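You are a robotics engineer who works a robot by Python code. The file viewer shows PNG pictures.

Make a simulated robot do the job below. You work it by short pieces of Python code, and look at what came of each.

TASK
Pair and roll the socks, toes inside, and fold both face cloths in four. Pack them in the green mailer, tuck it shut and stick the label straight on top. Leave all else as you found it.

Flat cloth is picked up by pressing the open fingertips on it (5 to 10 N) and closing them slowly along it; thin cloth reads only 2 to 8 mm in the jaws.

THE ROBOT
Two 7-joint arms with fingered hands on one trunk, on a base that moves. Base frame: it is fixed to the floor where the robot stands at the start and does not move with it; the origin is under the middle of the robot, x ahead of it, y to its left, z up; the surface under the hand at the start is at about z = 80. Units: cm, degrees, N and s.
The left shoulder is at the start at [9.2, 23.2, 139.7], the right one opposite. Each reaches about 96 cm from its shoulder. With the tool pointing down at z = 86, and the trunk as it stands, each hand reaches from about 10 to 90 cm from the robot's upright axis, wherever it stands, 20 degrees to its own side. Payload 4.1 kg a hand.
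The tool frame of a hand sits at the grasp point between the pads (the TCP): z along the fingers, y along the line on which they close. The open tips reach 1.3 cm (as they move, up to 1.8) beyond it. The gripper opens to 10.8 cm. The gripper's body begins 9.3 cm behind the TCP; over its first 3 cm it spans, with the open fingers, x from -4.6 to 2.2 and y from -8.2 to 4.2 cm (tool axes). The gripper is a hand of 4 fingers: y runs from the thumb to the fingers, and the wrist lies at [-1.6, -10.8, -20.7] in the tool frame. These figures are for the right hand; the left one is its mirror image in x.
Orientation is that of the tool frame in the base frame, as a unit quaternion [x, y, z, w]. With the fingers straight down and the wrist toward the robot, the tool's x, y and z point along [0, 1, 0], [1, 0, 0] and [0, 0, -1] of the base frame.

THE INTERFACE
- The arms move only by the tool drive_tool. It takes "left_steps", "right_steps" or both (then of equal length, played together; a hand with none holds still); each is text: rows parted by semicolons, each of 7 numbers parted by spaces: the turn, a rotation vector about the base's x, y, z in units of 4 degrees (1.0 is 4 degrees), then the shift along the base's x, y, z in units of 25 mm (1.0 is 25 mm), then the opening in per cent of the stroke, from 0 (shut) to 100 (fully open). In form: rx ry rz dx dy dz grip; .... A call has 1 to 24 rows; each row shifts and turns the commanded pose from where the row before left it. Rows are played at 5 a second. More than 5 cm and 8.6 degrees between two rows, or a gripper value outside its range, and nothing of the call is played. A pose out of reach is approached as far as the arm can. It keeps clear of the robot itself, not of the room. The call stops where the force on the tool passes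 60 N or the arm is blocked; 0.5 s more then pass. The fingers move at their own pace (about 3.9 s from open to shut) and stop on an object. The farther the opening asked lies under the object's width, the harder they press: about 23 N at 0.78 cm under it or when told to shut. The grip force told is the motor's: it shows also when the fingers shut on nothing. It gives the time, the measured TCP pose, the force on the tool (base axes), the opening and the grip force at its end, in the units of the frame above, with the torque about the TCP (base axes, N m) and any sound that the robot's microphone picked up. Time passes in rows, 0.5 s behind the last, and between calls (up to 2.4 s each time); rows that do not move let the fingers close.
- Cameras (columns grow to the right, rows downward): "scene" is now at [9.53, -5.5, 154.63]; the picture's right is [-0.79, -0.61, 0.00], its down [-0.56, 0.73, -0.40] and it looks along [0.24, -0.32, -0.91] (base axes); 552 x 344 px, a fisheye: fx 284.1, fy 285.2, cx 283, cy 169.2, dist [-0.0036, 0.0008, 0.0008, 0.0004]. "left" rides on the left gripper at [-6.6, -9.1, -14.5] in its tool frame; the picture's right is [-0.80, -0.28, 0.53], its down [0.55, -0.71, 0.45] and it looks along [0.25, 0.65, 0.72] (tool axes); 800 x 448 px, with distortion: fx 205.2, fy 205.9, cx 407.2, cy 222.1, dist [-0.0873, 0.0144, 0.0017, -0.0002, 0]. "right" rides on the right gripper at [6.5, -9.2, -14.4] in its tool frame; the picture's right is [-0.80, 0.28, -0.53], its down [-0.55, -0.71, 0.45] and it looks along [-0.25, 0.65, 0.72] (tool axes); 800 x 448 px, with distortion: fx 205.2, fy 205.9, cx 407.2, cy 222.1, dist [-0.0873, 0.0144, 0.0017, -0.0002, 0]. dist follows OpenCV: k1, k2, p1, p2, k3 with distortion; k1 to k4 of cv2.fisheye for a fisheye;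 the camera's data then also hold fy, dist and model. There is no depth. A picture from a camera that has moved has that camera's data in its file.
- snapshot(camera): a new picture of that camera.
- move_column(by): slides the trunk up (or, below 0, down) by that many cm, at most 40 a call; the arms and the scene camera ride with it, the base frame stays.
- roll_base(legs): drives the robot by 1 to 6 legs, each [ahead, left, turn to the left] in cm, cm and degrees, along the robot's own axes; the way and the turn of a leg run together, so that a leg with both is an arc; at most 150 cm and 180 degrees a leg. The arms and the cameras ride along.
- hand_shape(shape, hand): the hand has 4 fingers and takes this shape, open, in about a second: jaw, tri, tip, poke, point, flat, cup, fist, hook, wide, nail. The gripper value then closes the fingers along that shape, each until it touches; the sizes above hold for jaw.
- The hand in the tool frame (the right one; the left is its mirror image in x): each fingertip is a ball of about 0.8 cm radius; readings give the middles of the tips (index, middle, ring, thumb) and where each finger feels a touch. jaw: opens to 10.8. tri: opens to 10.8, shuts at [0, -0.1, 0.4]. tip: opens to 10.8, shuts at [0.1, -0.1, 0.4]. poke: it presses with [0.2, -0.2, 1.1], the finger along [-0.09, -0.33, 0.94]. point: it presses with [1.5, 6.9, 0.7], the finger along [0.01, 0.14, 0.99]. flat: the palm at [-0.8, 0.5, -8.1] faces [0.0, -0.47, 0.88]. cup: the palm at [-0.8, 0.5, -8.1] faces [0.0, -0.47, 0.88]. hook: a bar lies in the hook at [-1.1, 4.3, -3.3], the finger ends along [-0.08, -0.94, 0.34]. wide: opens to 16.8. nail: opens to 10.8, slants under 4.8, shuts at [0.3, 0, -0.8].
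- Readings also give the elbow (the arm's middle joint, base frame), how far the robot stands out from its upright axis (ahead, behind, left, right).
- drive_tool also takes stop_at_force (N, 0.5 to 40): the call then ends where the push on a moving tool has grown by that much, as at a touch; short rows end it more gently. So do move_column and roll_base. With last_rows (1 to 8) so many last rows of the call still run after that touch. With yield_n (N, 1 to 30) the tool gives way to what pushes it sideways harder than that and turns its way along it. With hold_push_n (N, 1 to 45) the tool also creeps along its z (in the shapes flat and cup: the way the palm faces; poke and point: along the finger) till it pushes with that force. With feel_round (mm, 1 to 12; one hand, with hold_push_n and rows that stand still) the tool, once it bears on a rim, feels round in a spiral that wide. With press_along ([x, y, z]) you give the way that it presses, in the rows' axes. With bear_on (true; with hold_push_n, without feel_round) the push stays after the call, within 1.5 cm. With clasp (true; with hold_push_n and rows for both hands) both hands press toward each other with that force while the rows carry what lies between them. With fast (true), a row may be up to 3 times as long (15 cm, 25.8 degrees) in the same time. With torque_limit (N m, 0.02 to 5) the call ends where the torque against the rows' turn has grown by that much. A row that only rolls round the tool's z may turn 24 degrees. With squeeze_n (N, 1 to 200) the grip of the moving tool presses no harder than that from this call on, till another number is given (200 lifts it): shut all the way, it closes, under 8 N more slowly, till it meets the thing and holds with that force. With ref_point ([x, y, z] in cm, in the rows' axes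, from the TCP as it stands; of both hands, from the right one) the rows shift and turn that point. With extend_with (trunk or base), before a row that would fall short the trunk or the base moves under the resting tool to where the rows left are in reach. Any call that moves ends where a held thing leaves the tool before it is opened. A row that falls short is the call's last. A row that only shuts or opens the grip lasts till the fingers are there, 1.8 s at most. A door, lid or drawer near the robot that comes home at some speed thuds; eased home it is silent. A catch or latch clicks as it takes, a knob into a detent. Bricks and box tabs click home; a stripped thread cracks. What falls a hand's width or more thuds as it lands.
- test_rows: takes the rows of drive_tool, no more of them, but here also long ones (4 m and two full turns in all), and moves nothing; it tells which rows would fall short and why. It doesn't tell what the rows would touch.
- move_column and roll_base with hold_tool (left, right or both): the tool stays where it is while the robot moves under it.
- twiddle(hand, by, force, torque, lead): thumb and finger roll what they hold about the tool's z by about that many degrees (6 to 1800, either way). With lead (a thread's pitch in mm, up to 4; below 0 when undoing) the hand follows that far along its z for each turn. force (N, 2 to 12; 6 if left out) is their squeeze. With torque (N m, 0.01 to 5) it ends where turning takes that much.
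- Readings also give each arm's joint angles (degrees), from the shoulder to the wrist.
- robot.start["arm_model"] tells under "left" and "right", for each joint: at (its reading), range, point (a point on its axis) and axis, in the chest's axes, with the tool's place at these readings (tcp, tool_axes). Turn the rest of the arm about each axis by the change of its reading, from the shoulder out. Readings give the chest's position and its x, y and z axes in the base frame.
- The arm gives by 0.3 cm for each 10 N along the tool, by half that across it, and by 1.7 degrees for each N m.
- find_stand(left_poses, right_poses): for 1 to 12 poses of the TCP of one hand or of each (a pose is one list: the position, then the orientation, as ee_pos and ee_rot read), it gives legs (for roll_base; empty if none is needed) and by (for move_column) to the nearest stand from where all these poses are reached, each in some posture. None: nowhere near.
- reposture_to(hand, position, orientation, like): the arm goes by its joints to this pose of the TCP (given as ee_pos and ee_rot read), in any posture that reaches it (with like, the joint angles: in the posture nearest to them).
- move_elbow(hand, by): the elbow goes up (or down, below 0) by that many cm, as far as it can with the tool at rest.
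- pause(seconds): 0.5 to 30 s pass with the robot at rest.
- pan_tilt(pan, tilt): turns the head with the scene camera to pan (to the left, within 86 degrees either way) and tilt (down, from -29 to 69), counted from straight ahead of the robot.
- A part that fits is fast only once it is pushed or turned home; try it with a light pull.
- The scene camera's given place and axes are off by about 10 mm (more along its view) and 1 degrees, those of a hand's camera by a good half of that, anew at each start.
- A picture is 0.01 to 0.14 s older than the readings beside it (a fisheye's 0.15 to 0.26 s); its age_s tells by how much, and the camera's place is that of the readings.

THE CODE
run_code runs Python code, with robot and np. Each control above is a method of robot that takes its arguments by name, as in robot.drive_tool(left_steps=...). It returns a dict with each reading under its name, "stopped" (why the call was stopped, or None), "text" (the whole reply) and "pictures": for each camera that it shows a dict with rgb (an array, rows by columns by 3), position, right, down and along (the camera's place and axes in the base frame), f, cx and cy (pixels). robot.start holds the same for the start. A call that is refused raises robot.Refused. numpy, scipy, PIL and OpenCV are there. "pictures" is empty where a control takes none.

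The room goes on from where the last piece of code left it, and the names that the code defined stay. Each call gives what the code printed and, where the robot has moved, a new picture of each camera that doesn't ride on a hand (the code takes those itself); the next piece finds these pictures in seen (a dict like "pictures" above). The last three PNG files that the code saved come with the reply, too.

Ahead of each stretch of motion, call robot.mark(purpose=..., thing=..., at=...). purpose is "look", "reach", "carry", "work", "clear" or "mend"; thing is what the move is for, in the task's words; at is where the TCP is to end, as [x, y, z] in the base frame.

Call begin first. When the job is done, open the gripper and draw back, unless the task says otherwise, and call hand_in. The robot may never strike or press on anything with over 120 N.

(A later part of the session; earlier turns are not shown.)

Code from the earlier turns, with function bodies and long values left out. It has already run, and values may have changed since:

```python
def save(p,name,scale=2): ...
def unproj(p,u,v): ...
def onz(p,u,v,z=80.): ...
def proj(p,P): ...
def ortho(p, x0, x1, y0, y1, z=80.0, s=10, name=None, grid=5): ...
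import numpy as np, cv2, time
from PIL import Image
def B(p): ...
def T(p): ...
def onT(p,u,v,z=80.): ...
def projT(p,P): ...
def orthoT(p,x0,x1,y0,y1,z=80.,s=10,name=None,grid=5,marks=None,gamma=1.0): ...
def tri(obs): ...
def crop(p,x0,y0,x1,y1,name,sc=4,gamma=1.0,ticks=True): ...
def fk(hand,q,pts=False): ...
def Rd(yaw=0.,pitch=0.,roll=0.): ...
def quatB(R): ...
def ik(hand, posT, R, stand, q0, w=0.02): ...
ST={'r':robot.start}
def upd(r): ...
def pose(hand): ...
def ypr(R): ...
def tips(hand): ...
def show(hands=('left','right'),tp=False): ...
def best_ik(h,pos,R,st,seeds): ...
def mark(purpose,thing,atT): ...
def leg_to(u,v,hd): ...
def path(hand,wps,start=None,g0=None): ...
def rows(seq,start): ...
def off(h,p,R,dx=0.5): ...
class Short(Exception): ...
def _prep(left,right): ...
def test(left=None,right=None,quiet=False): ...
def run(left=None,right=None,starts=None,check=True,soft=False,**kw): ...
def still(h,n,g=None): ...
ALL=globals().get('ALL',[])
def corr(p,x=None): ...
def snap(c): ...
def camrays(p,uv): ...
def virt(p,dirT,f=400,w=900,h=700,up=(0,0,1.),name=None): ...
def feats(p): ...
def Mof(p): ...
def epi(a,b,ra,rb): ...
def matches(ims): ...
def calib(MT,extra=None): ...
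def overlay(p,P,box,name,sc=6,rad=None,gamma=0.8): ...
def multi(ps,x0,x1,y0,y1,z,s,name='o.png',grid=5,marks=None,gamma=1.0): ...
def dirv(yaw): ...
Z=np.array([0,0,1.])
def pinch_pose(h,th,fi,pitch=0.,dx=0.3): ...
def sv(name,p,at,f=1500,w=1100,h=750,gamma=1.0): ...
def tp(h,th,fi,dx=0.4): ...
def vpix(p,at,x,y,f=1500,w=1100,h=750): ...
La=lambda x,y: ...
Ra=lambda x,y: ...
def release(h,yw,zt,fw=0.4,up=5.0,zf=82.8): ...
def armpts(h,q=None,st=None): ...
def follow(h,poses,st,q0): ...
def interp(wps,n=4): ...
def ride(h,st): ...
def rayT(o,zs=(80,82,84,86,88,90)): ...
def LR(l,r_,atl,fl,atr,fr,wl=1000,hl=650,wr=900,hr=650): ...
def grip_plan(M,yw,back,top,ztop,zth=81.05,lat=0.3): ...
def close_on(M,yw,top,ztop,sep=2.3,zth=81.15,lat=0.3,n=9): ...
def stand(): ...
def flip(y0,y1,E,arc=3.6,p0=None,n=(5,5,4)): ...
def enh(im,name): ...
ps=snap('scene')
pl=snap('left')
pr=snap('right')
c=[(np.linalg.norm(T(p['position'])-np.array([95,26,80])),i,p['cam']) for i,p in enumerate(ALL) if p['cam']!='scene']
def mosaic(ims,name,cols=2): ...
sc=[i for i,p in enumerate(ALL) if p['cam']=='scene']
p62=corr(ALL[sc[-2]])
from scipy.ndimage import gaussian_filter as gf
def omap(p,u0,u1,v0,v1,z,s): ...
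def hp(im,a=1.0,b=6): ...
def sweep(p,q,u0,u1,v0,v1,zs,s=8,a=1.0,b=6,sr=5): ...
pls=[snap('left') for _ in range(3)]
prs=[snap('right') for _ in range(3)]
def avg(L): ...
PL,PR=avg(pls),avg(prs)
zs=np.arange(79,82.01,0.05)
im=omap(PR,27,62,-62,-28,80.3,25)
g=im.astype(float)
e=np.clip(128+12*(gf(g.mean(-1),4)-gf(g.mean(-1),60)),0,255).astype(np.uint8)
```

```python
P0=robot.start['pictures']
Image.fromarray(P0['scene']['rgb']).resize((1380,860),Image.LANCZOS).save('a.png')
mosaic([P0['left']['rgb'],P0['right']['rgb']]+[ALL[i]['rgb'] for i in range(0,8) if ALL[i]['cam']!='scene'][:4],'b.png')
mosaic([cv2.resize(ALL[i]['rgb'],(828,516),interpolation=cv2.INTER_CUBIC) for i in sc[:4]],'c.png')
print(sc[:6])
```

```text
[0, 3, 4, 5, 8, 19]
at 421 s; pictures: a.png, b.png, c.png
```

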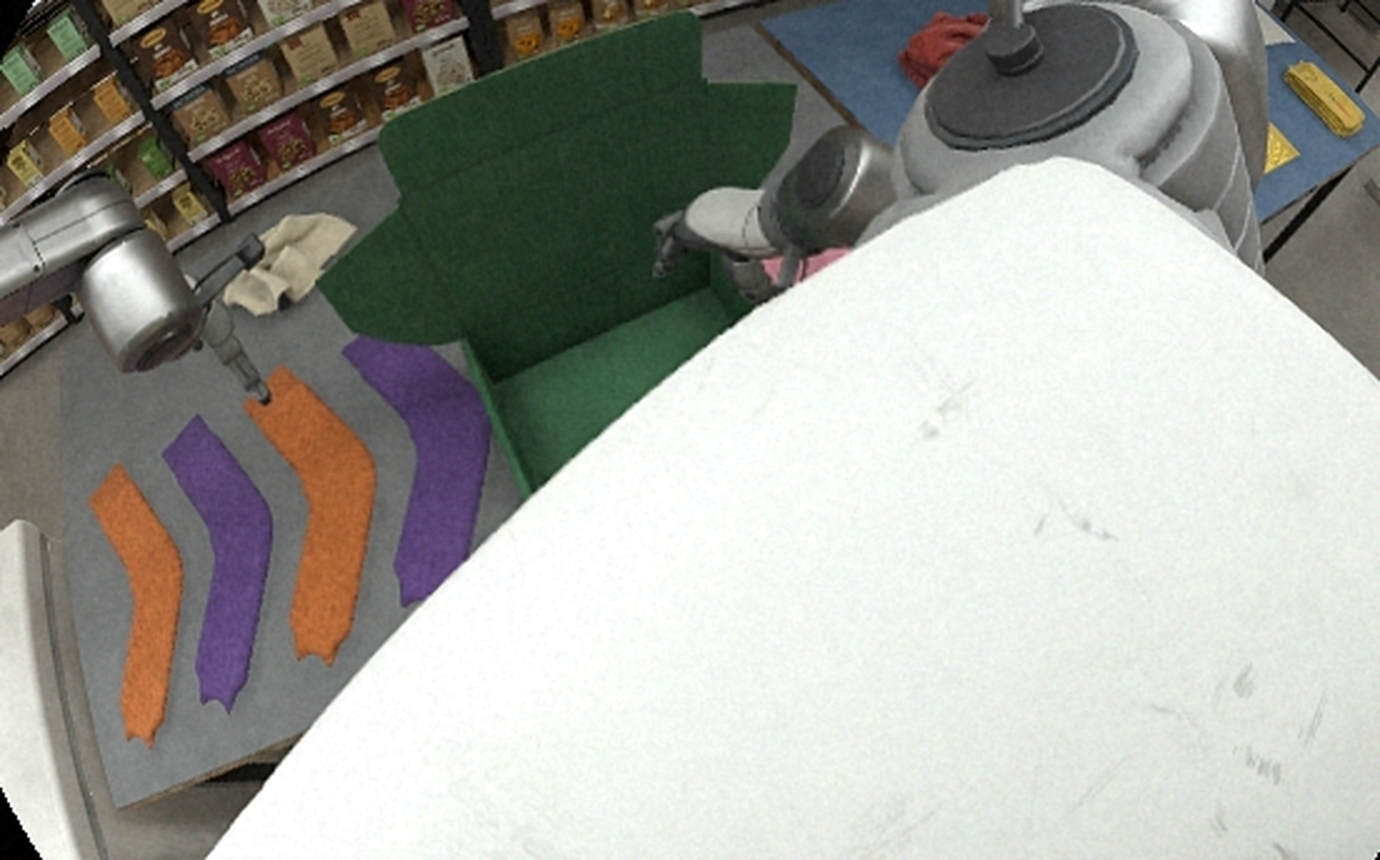

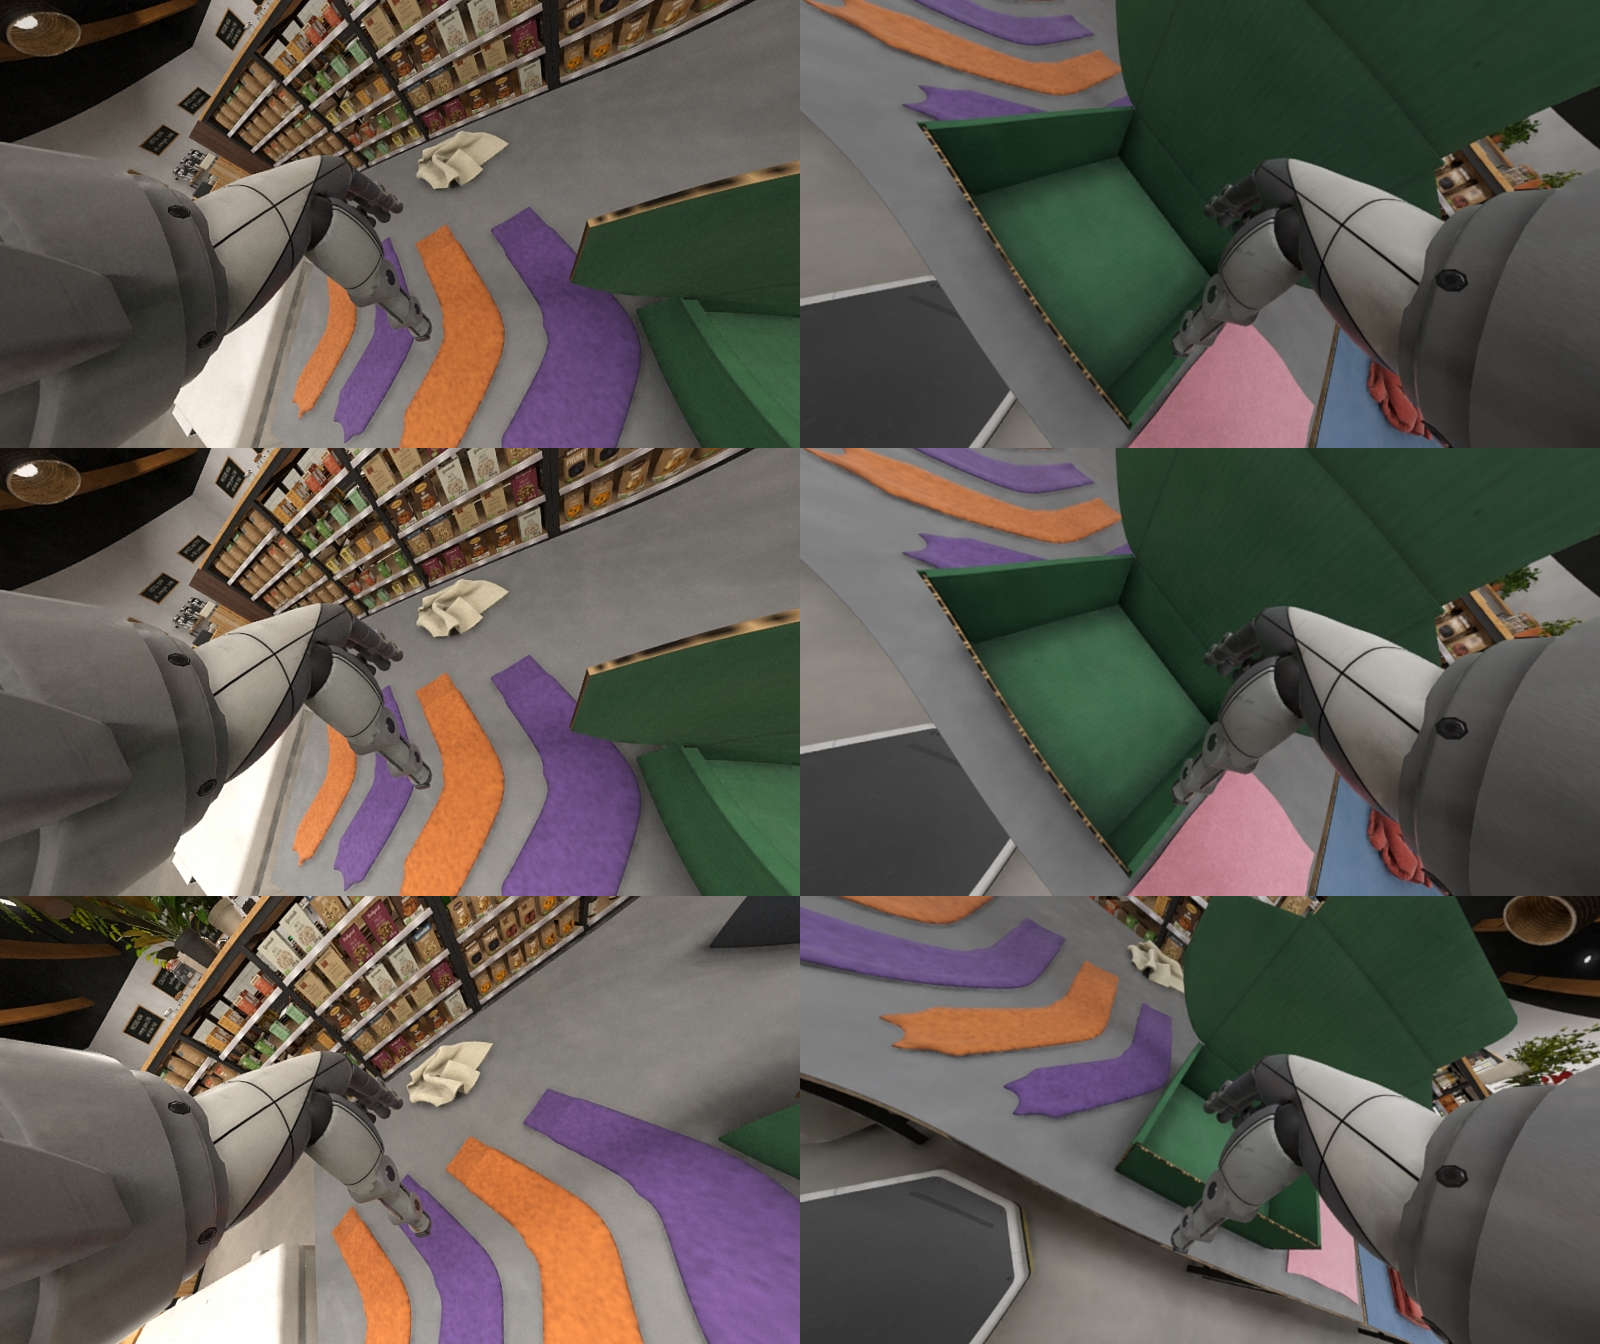

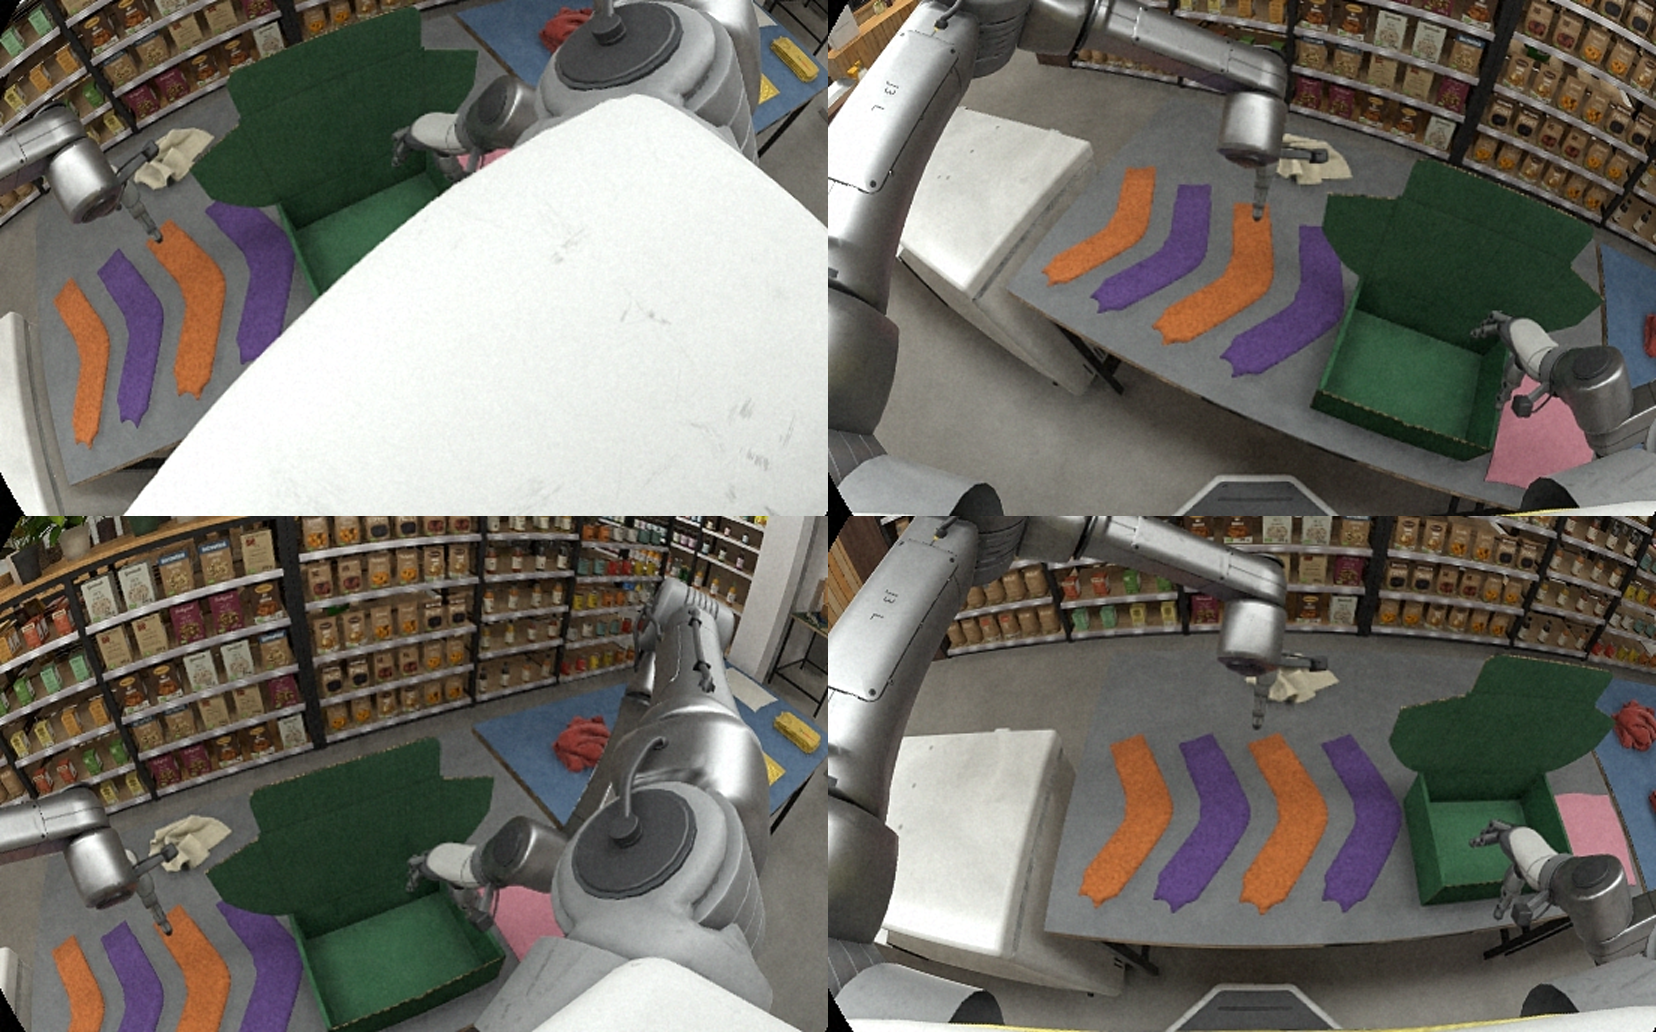

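```python
cands=[ps,corr(ALL[4]),corr(ALL[105]),corr(ALL[108]),pl,pr]
mosaic([orthoT(p,20,110,-225,-55,80.2,4.5,None,grid=0) if False else omap(p,20,110,-225,-55,80.2,4.5) for p in cands],'a.png')
```

```text
at 421 s; pictures: a.png
```

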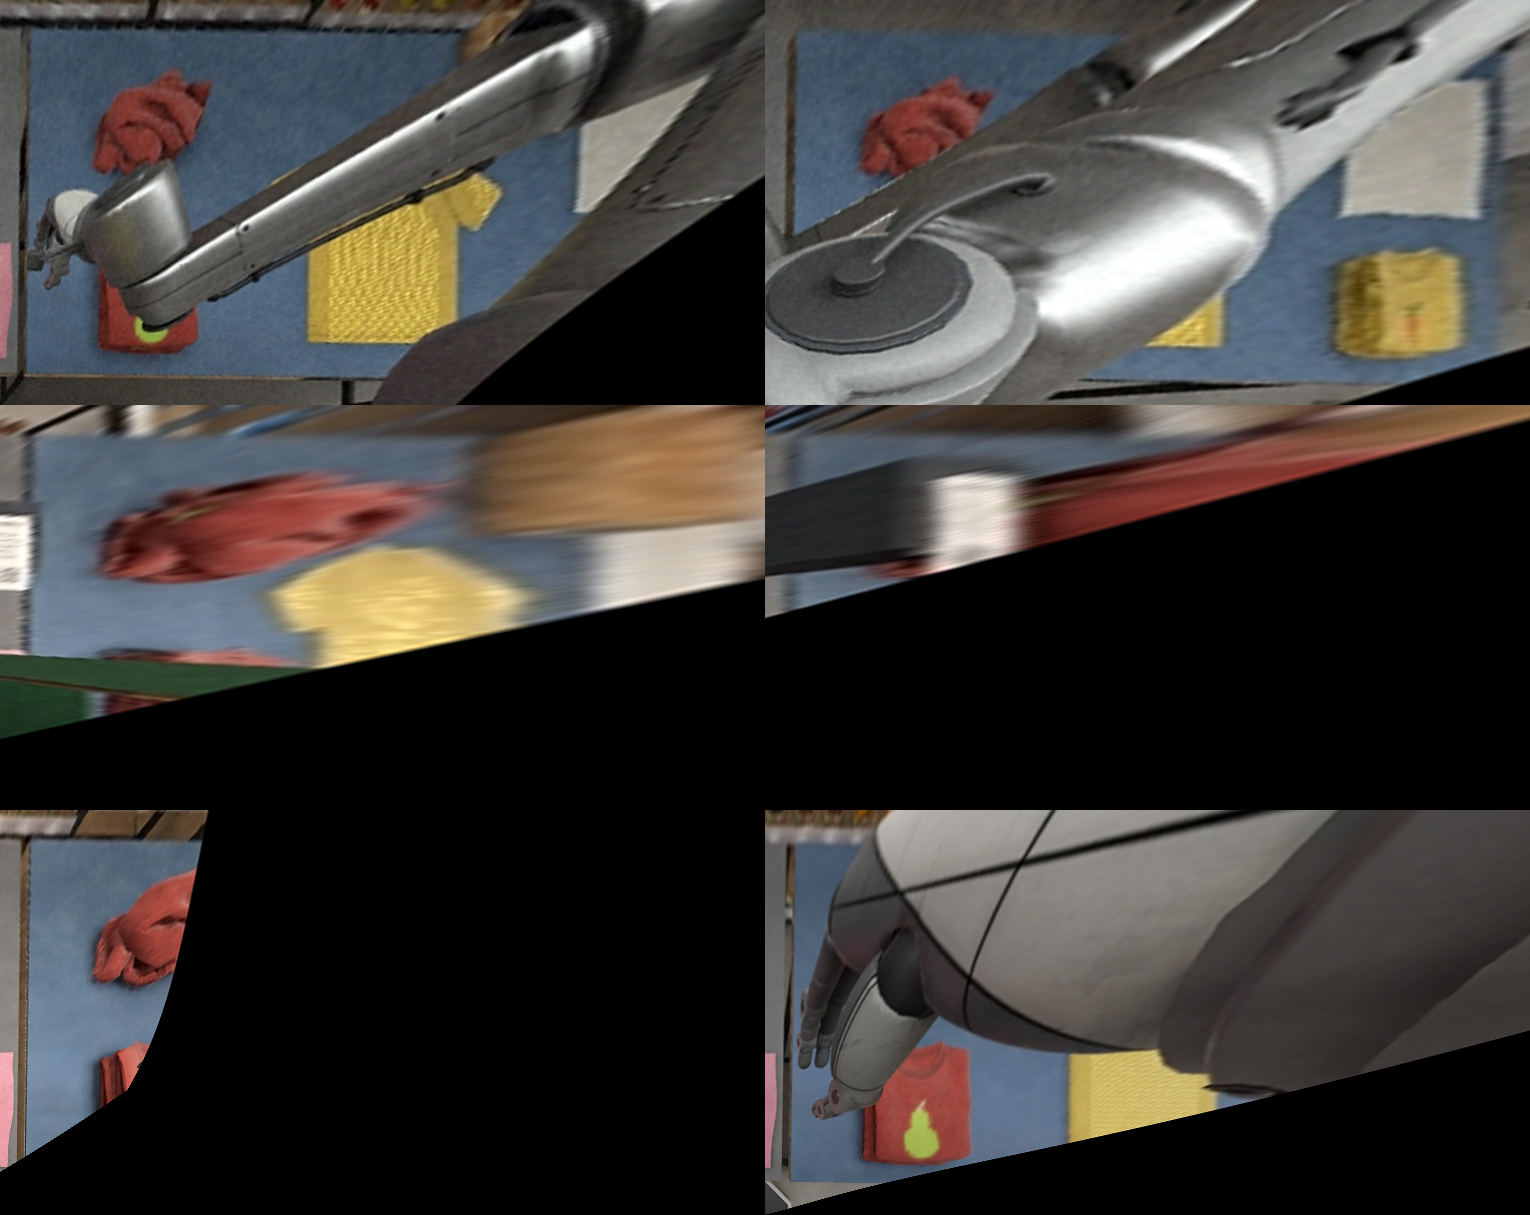

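```python
pls+= [snap('left') for _ in range(5)]; prs+=[snap('right') for _ in range(5)]
PL,PR=avg(pls),avg(prs)
mosaic([sv(None,PR,(40,-57,80),f=1800,w=800,h=500)[0],sv(None,PR,(31.5,-48,80),f=1800,w=800,h=500)[0],sv(None,PL,(48,-32.3,80),f=2000,w=800,h=500)[0],sv(None,PL,(36,-31.6,80),f=2000,w=800,h=500)[0]],'a.png')
# grazing views of the pink cloth from earlier
mosaic([sv(None,corr(ALL[100]),(56,-40,80),f=2500,w=800,h=500)[0],sv(None,corr(ALL[105]),(56,-45,80),f=3000,w=800,h=500)[0],sv(None,corr(ALL[7]),(33,-45,80),f=2000,w=800,h=500)[0],sv(None,corr(ALL[2]),(50,-45,80),f=900,w=800,h=500)[0]],'b.png')
```

```text
at 421 s; pictures: a.png, b.png
```

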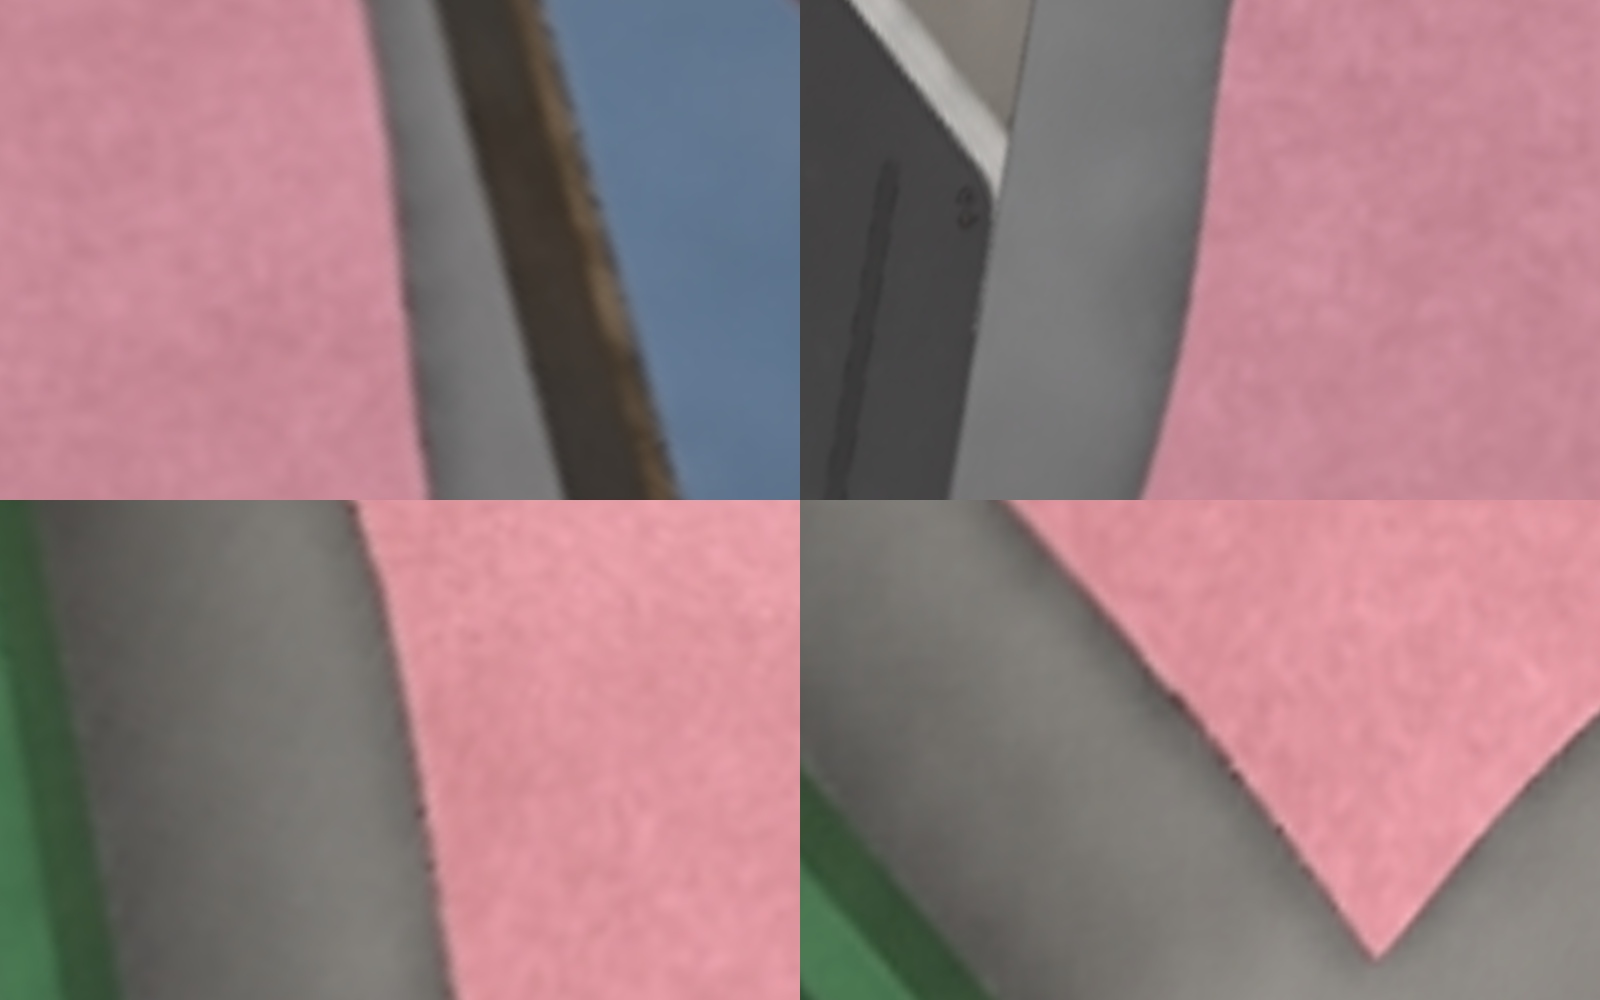

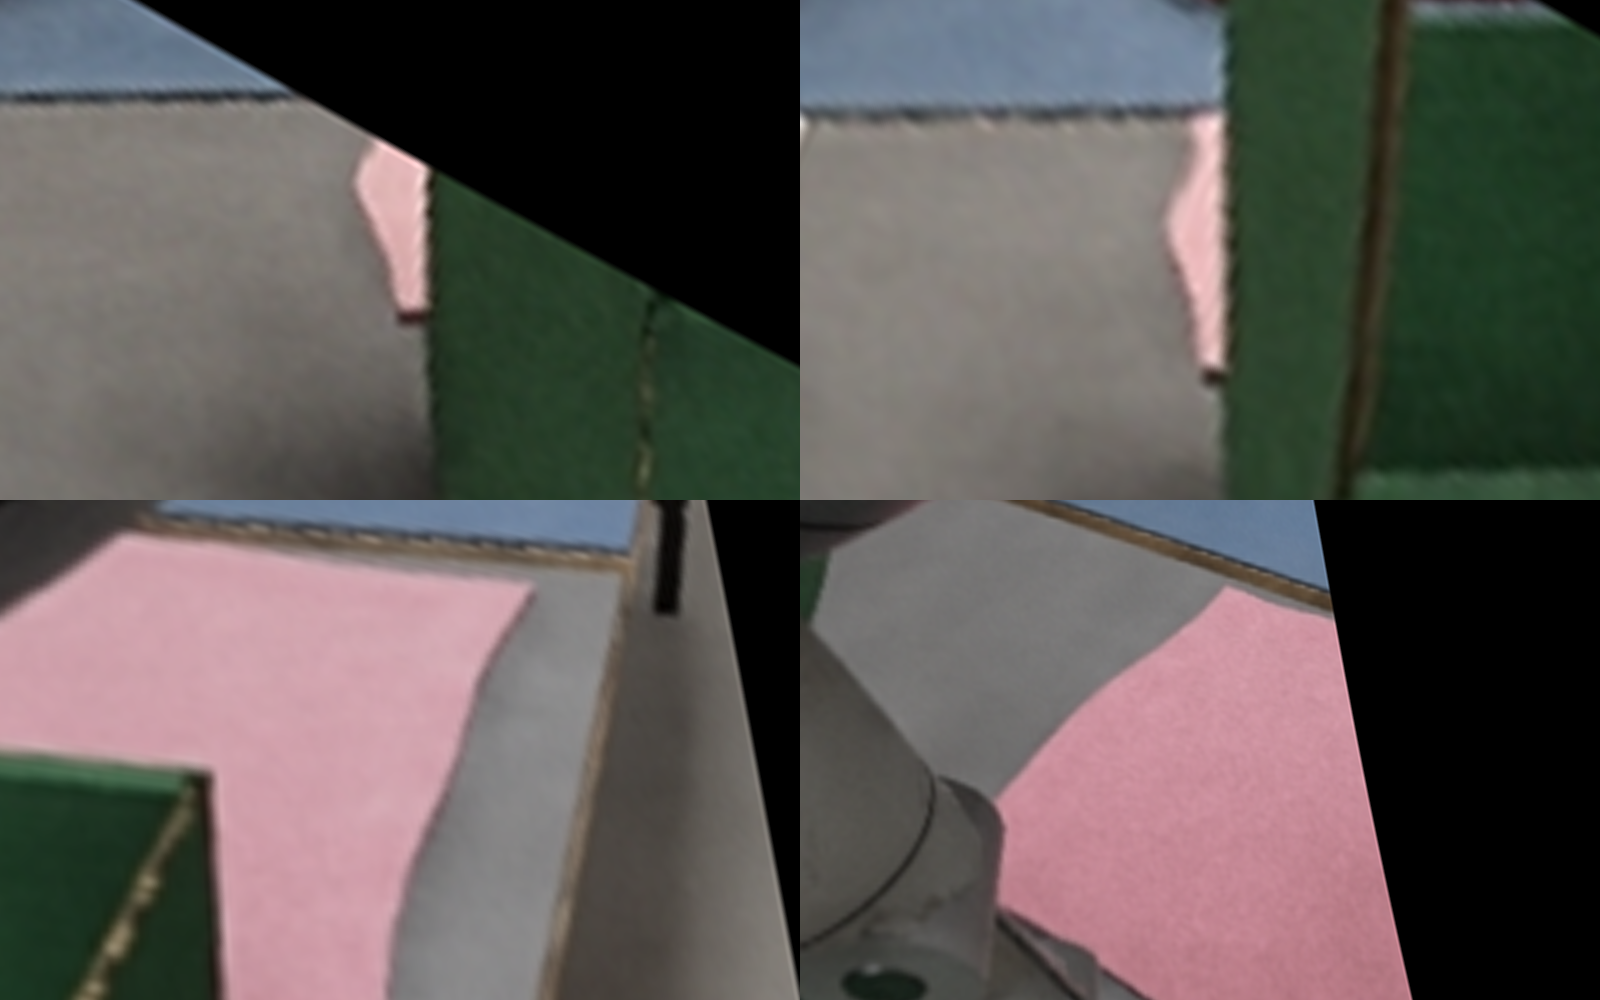

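```python
PS=avg([snap('scene') for _ in range(6)])
L_=lambda x,y:(PL,(x+.5)/1.75-.5,(y+.5)/1.75-.5); R_=lambda x,y:(PR,(x+.5)/1.75-.5,(y+.5)/1.75-.5); S_=lambda x,y:(PS,(x+.5)/3-.5,(y+.5)/3-.5)
for nm,o in [('front top right',[L_(917,596),S_(512,748)]),('back top right',[L_(727,350),S_(521,507),R_(410,62)]),('front bottom right',[R_(85,295),S_(557,793)]),
             ('wing top corner',[L_(686,82),S_(565,343)]),('wing low corner',[L_(752,200),S_(585,420)]),('wing root top',[L_(505,152),S_(420,332)]),('lid top right',[L_(495,145),S_(412,326)]),
             ('inner back right bottom',[L_(757,415),S_(508,583)]),('inner back left bottom',[L_(592,546),S_(290,625)])]:
    P,e=tri(o); print(nm,P.round(1),e)
print(onT(PR,*R_(420,180)[1:]),onT(PR,*R_(85,295)[1:]),onT(PS,*S_(557,793)[1:]),onT(PS,*S_(265,816)[1:]))
sv('a.png',PS,(52,-15,98),f=1200,w=1200,h=900); sv('b.png',PR,(72,-27,85),f=1800,w=1000,h=700)
```

```text
front top right [ 33.  -26.6  93.1] [0.41, 0.41]
back top right [ 56.2 -26.5  91.1] [0.24, 0.13, 0.34]
front bottom right [ 33.9 -25.4  79.5] [0.1, 0.1]
wing top corner [ 56.  -35.2 108.6] [0.08, 0.08]
wing low corner [ 55.5 -34.9 100.7] [0.14, 0.14]
wing root top [ 56.1 -25.3 112.3] [0.19, 0.19]
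lid top right [ 56.1 -25.  112.9] [0.36, 0.36]
inner back right bottom [ 48.3 -25.4  91.1] [0.02, 0.02]
inner back left bottom [60.5  9.6 73.5] [0.66, 0.66]
[ 56.4  -26.28  80.  ] [ 33.96 -25.78  80.  ] [ 33.63 -25.58  80.  ] [34.23  5.41 80.  ]
at 421 s; pictures: a.png, b.png
```

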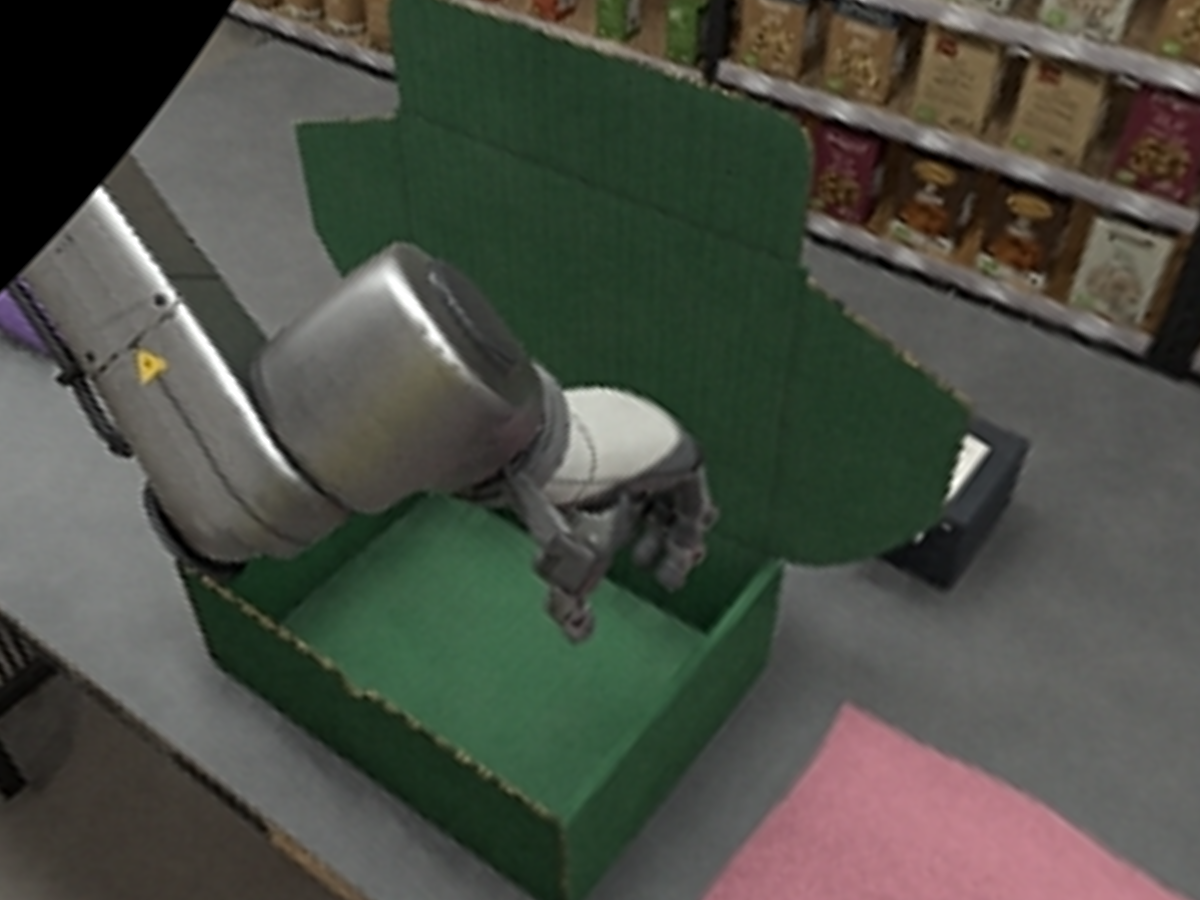

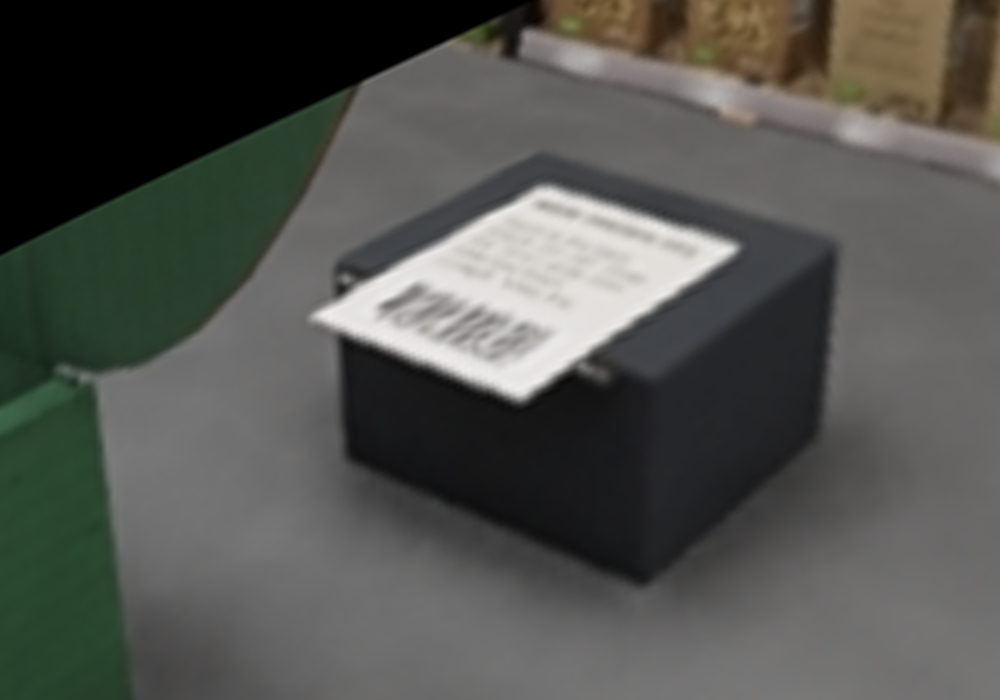

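```python
YW={'left':-10,'right':6}
TH={'left':np.array([32.0,-33.5,0]),'right':np.array([31.4,-54.0,0])}
PP={}
for k in YW:
    c,_,g=pinch_pose(k,TH[k],TH[k]+4.8*dirv(YW[k]),1); PP[k]=(c,g); print(k,c,g)
mark('reach','near corners of the pink face cloth',PP['right'][0]+81.7*Z)
sL=path('left',[(PP['left'][0]+np.array([3.5,0,94.5]),Rd(-10,0),PP['left'][1],7),(PP['left'][0]+84*Z,Rd(-10,1),None,7),(PP['left'][0]+81.8*Z,None,None,4)])
sR=path('right',[(PP['right'][0]+np.array([3,-2,92]),Rd(6,0),PP['right'][1],7),(PP['right'][0]+84*Z,Rd(6,1),None,7),(PP['right'][0]+81.8*Z,None,None,4)])
st=stand()
for k,sg in (('left',1),('right',-1)):
    c=PP[k][0]; W=[pose(k),(c+81.3*Z,Rd(YW[k],3)),(c+np.array([-2,0,93]),Rd(YW[k],-10)),(c+np.array([6,0,91]),Rd(YW[k],-25)),(c+np.array([10.5,0,82.3]),Rd(YW[k],-35))]
    o=follow(k,interp(W),st,ST['r'][k+'_joint angles'])
    for i in (3,7,11,15): print(k,round(o[i][1],1),o[i][0].round(0),armpts(k,o[i][0],st)[0][[3,4,5,6]].round(0).tolist())
test(left=sL,right=sR)
```

```text
left [ 34.31 -34.21   0.  ] 31.01851851851849
right [ 33.76 -53.45   0.  ] 31.018518518518498
left 0.0 [  60.   40. -127.  127.  -10.  -82.  128.] [[35.0, -3.0, 117.0], [31.0, -10.0, 109.0], [23.0, -31.0, 101.0], [26.0, -31.0, 97.0]]
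left 1.7 [  98.   34. -145.  142.   11.  -63.  149.] [[42.0, -13.0, 139.0], [38.0, -18.0, 129.0], [27.0, -32.0, 114.0], [30.0, -32.0, 109.0]]
left 0.0 [ 106.   33. -145.  127.   34.  -33.  133.] [[41.0, -15.0, 144.0], [41.0, -19.0, 134.0], [40.0, -32.0, 114.0], [41.0, -33.0, 109.0]]
left 0.0 [  98.   23. -145.  107.   65.  -20.  105.] [[43.0, -20.0, 137.0], [45.0, -23.0, 126.0], [48.0, -33.0, 105.0], [48.0, -33.0, 100.0]]
right 0.0 [  63.   35. -130.  128.   -5.  -87.  135.] [[36.0, -83.0, 117.0], [32.0, -76.0, 109.0], [22.0, -56.0, 101.0], [26.0, -56.0, 97.0]]
right 1.7 [ 101.   28. -145.  142.   15.  -64.  157.] [[42.0, -71.0, 140.0], [38.0, -68.0, 130.0], [27.0, -55.0, 114.0], [29.0, -55.0, 109.0]]
right 0.0 [ 107.   30. -145.  127.   35.  -33.  139.] [[41.0, -72.0, 144.0], [41.0, -68.0, 134.0], [39.0, -55.0, 114.0], [40.0, -55.0, 109.0]]
right 0.0 [  98.   22. -145.  107.   64.  -20.  112.] [[43.0, -68.0, 137.0], [44.0, -65.0, 126.0], [47.0, -55.0, 105.0], [48.0, -55.0, 100.0]]
TEST(18 of 18 rows): every row is in reach
at 421 s; pictures: scene
```

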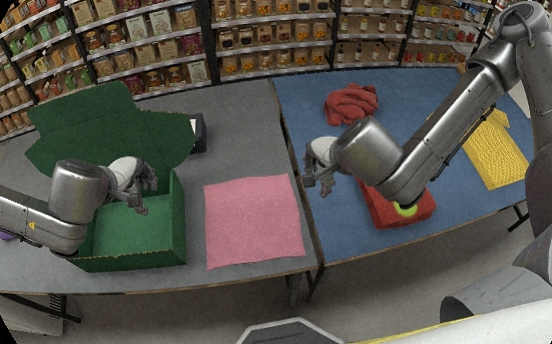

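```python
r=upd(robot.move_column(by=7)); show()
sL=path('left',[(PP['left'][0]+np.array([3.5,0,96]),Rd(-10,0),PP['left'][1],7),(PP['left'][0]+84*Z,Rd(-10,1),None,7),(PP['left'][0]+81.8*Z,None,None,4)])
sR=path('right',[(PP['right'][0]+np.array([3,-2,95]),Rd(6,0),PP['right'][1],7),(PP['right'][0]+84*Z,Rd(6,1),None,7),(PP['right'][0]+81.8*Z,None,None,4)])
r=run(left=sL,right=sR); show(tp=True)
pl=avg([snap('left') for _ in range(3)]); pr=avg([snap('right') for _ in range(3)])
sv('a.png',pl,(33,-35,80),f=1000,w=1000,h=700); sv('b.png',pr,(33,-52,80),f=1000,w=1000,h=700)
```

```text
t 422.6 stopped None stand [ -4.23 -44.68  -0.2  138.1 ]
  left [ 43.2  -23.23 106.  ] ypr [-7.7  0.1  0.1] F [-0.7  1.8 -0.3] w 4.35 gf 0.0 q [  85.   72. -126.  143.    8.  -61.  114.]
  right [ 40.63 -60.41 103.96] ypr [ 5.1 -4.1 -0.2] F [-0.5 -0.2 -0.7] w 3.78 gf 0.1 q [  86.   59. -126.  144.   15.  -70.  124.]
t 427.4 stopped None stand [ -4.3  -44.7   -0.2  137.87]
  left [ 34.27 -34.29  81.82] ypr [-10.    0.9   0.3] F [-1.8  0.4  0.7] w 3.28 gf 0.0 q [  54.   38. -126.  117.  -11.  -76.  128.]
    tips [[36.63, -35.48, 81.49], [36.77, -33.78, 81.46], [37.17, -32.06, 81.87], [31.9, -33.64, 81.46]]
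  right [ 33.79 -53.38  81.92] ypr [5.8 1.1 0. ] F [-1.3  0.9 -0.6] w 3.47 gf 0.0 q [  54.   34. -125.  117.   -8.  -81.  130.]
    tips [[36.19, -52.17, 81.57], [36.39, -54.15, 81.49], [36.55, -55.91, 81.95], [31.35, -53.86, 81.57]]
   * left joints allow a turn about the tool's z of: [360.0, -70.0]
   * right joints allow a turn about the tool's z of: [70.0, -360.0]
at 427 s; pictures: scene, a.png, b.png
```

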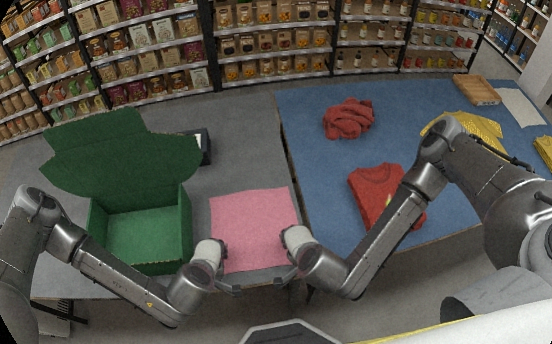

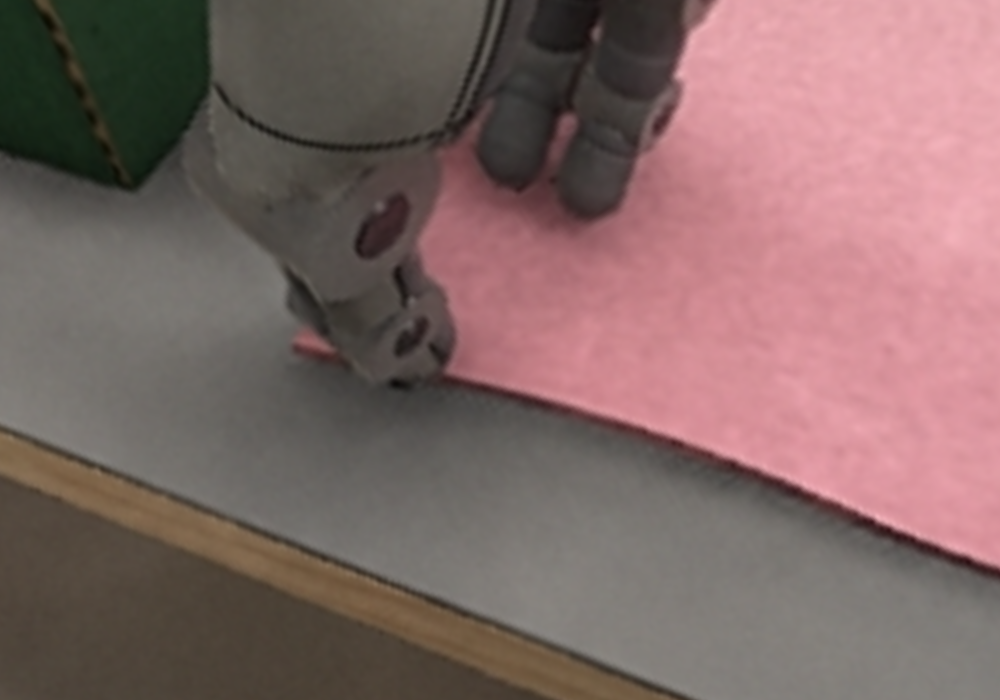

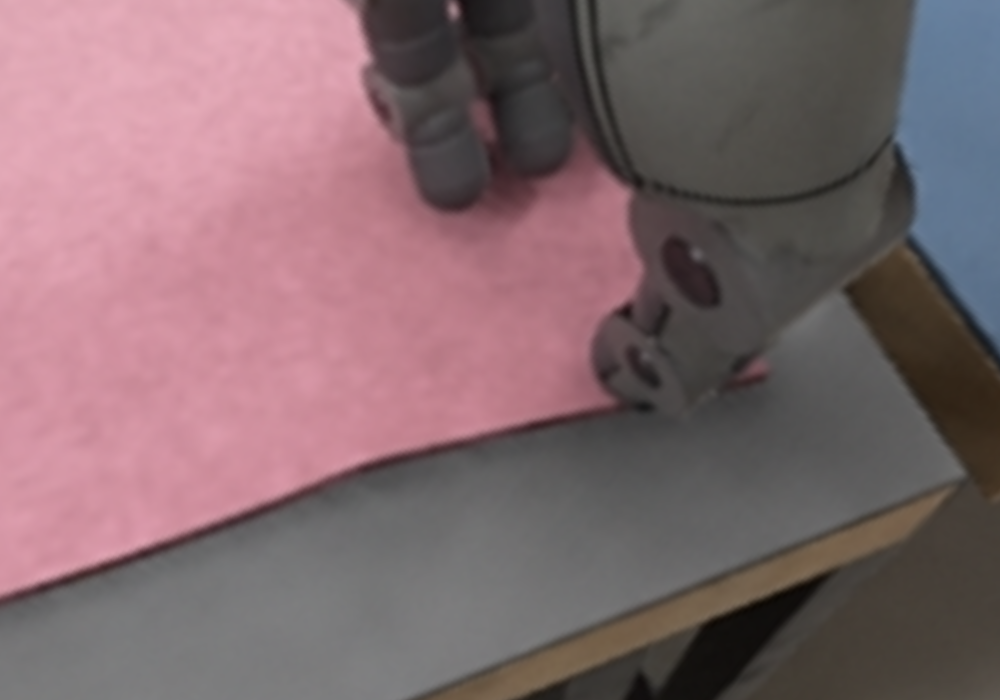

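```python
mark('work','fold the pink face cloth',PP['right'][0]+81.3*Z)
S={k:path(k,[(pose(k)[0]+np.array([0.45 if k=='left' else 0.15,0,-0.25]),None,None,2),(None,None,None,4)]) for k in YW}
r=run(left=S['left'],right=S['right'],check=False,hold_push_n=8); show()
S={k:path(k,[(pose(k)[0]-1.45*dirv(YW[k]),Rd(YW[k],4),0,12),(None,None,0,2)]) for k in YW}
r=run(left=S['left'],right=S['right'],check=False,hold_push_n=8); show(tp=True)
pl=snap('left'); pr=snap('right')
sv('a.png',pl,(33,-37,80),f=900,w=1000,h=700); sv('b.png',pr,(33,-50,80),f=900,w=1000,h=700)
```

```text
t 429.1 stopped None stand [ -4.48 -44.72  -0.2  137.88]
  left [ 34.64 -34.27  81.5 ] ypr [-10.1   1.1   0.3] F [-3.2  2.4  6.7] w 3.31 gf 0.0 q [  54.   38. -126.  116.  -11.  -75.  128.]
  right [ 33.87 -53.31  81.47] ypr [5.9 1.1 0.1] F [-1.2 -1.5  7.7] w 3.31 gf 0.2 q [  53.   34. -125.  116.   -8.  -80.  130.]
   * left_mean force: [-2.2, 3.59, 8.01]
   * right_mean force: [-1.72, -1.33, 8.68]
   * left joints allow a turn about the tool's z of: [360.0, -80.0]
   * right joints allow a turn about the tool's z of: [70.0, -360.0]
t 432.4 stopped None stand [ -4.44 -44.7   -0.2  137.88]
  left [ 33.42 -34.03  81.37] ypr [-9.8  4.2 -0.4] F [ 1.6 -0.9  9.3] w 0.46 gf 23.0 q [  51.   38. -126.  116.  -17.  -78.  129.]
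    tips [[34.18, -35.28, 81.02], [34.47, -33.25, 81.12], [34.24, -31.45, 81.4], [33.02, -34.18, 81.24]]
  right [ 32.57 -53.24  81.4 ] ypr [6.4 4.1 0.2] F [1.7 0.9 8.8] w 0.21 gf 23.1 q [  51.   33. -126.  116.  -13.  -84.  131.]
    tips [[33.33, -52.32, 81.06], [33.3, -54.1, 81.04], [33.28, -55.87, 81.33], [32.63, -52.92, 81.5]]
   * left_mean force: [1.07, -1.64, 9.09]
   * right_mean force: [1.94, -0.34, 9.03]
   * left joints allow a turn about the tool's z of: [80.0, -70.0]
   * right joints allow a turn about the tool's z of: [60.0, -360.0]
at 432 s; pictures: scene, a.png, b.png
```

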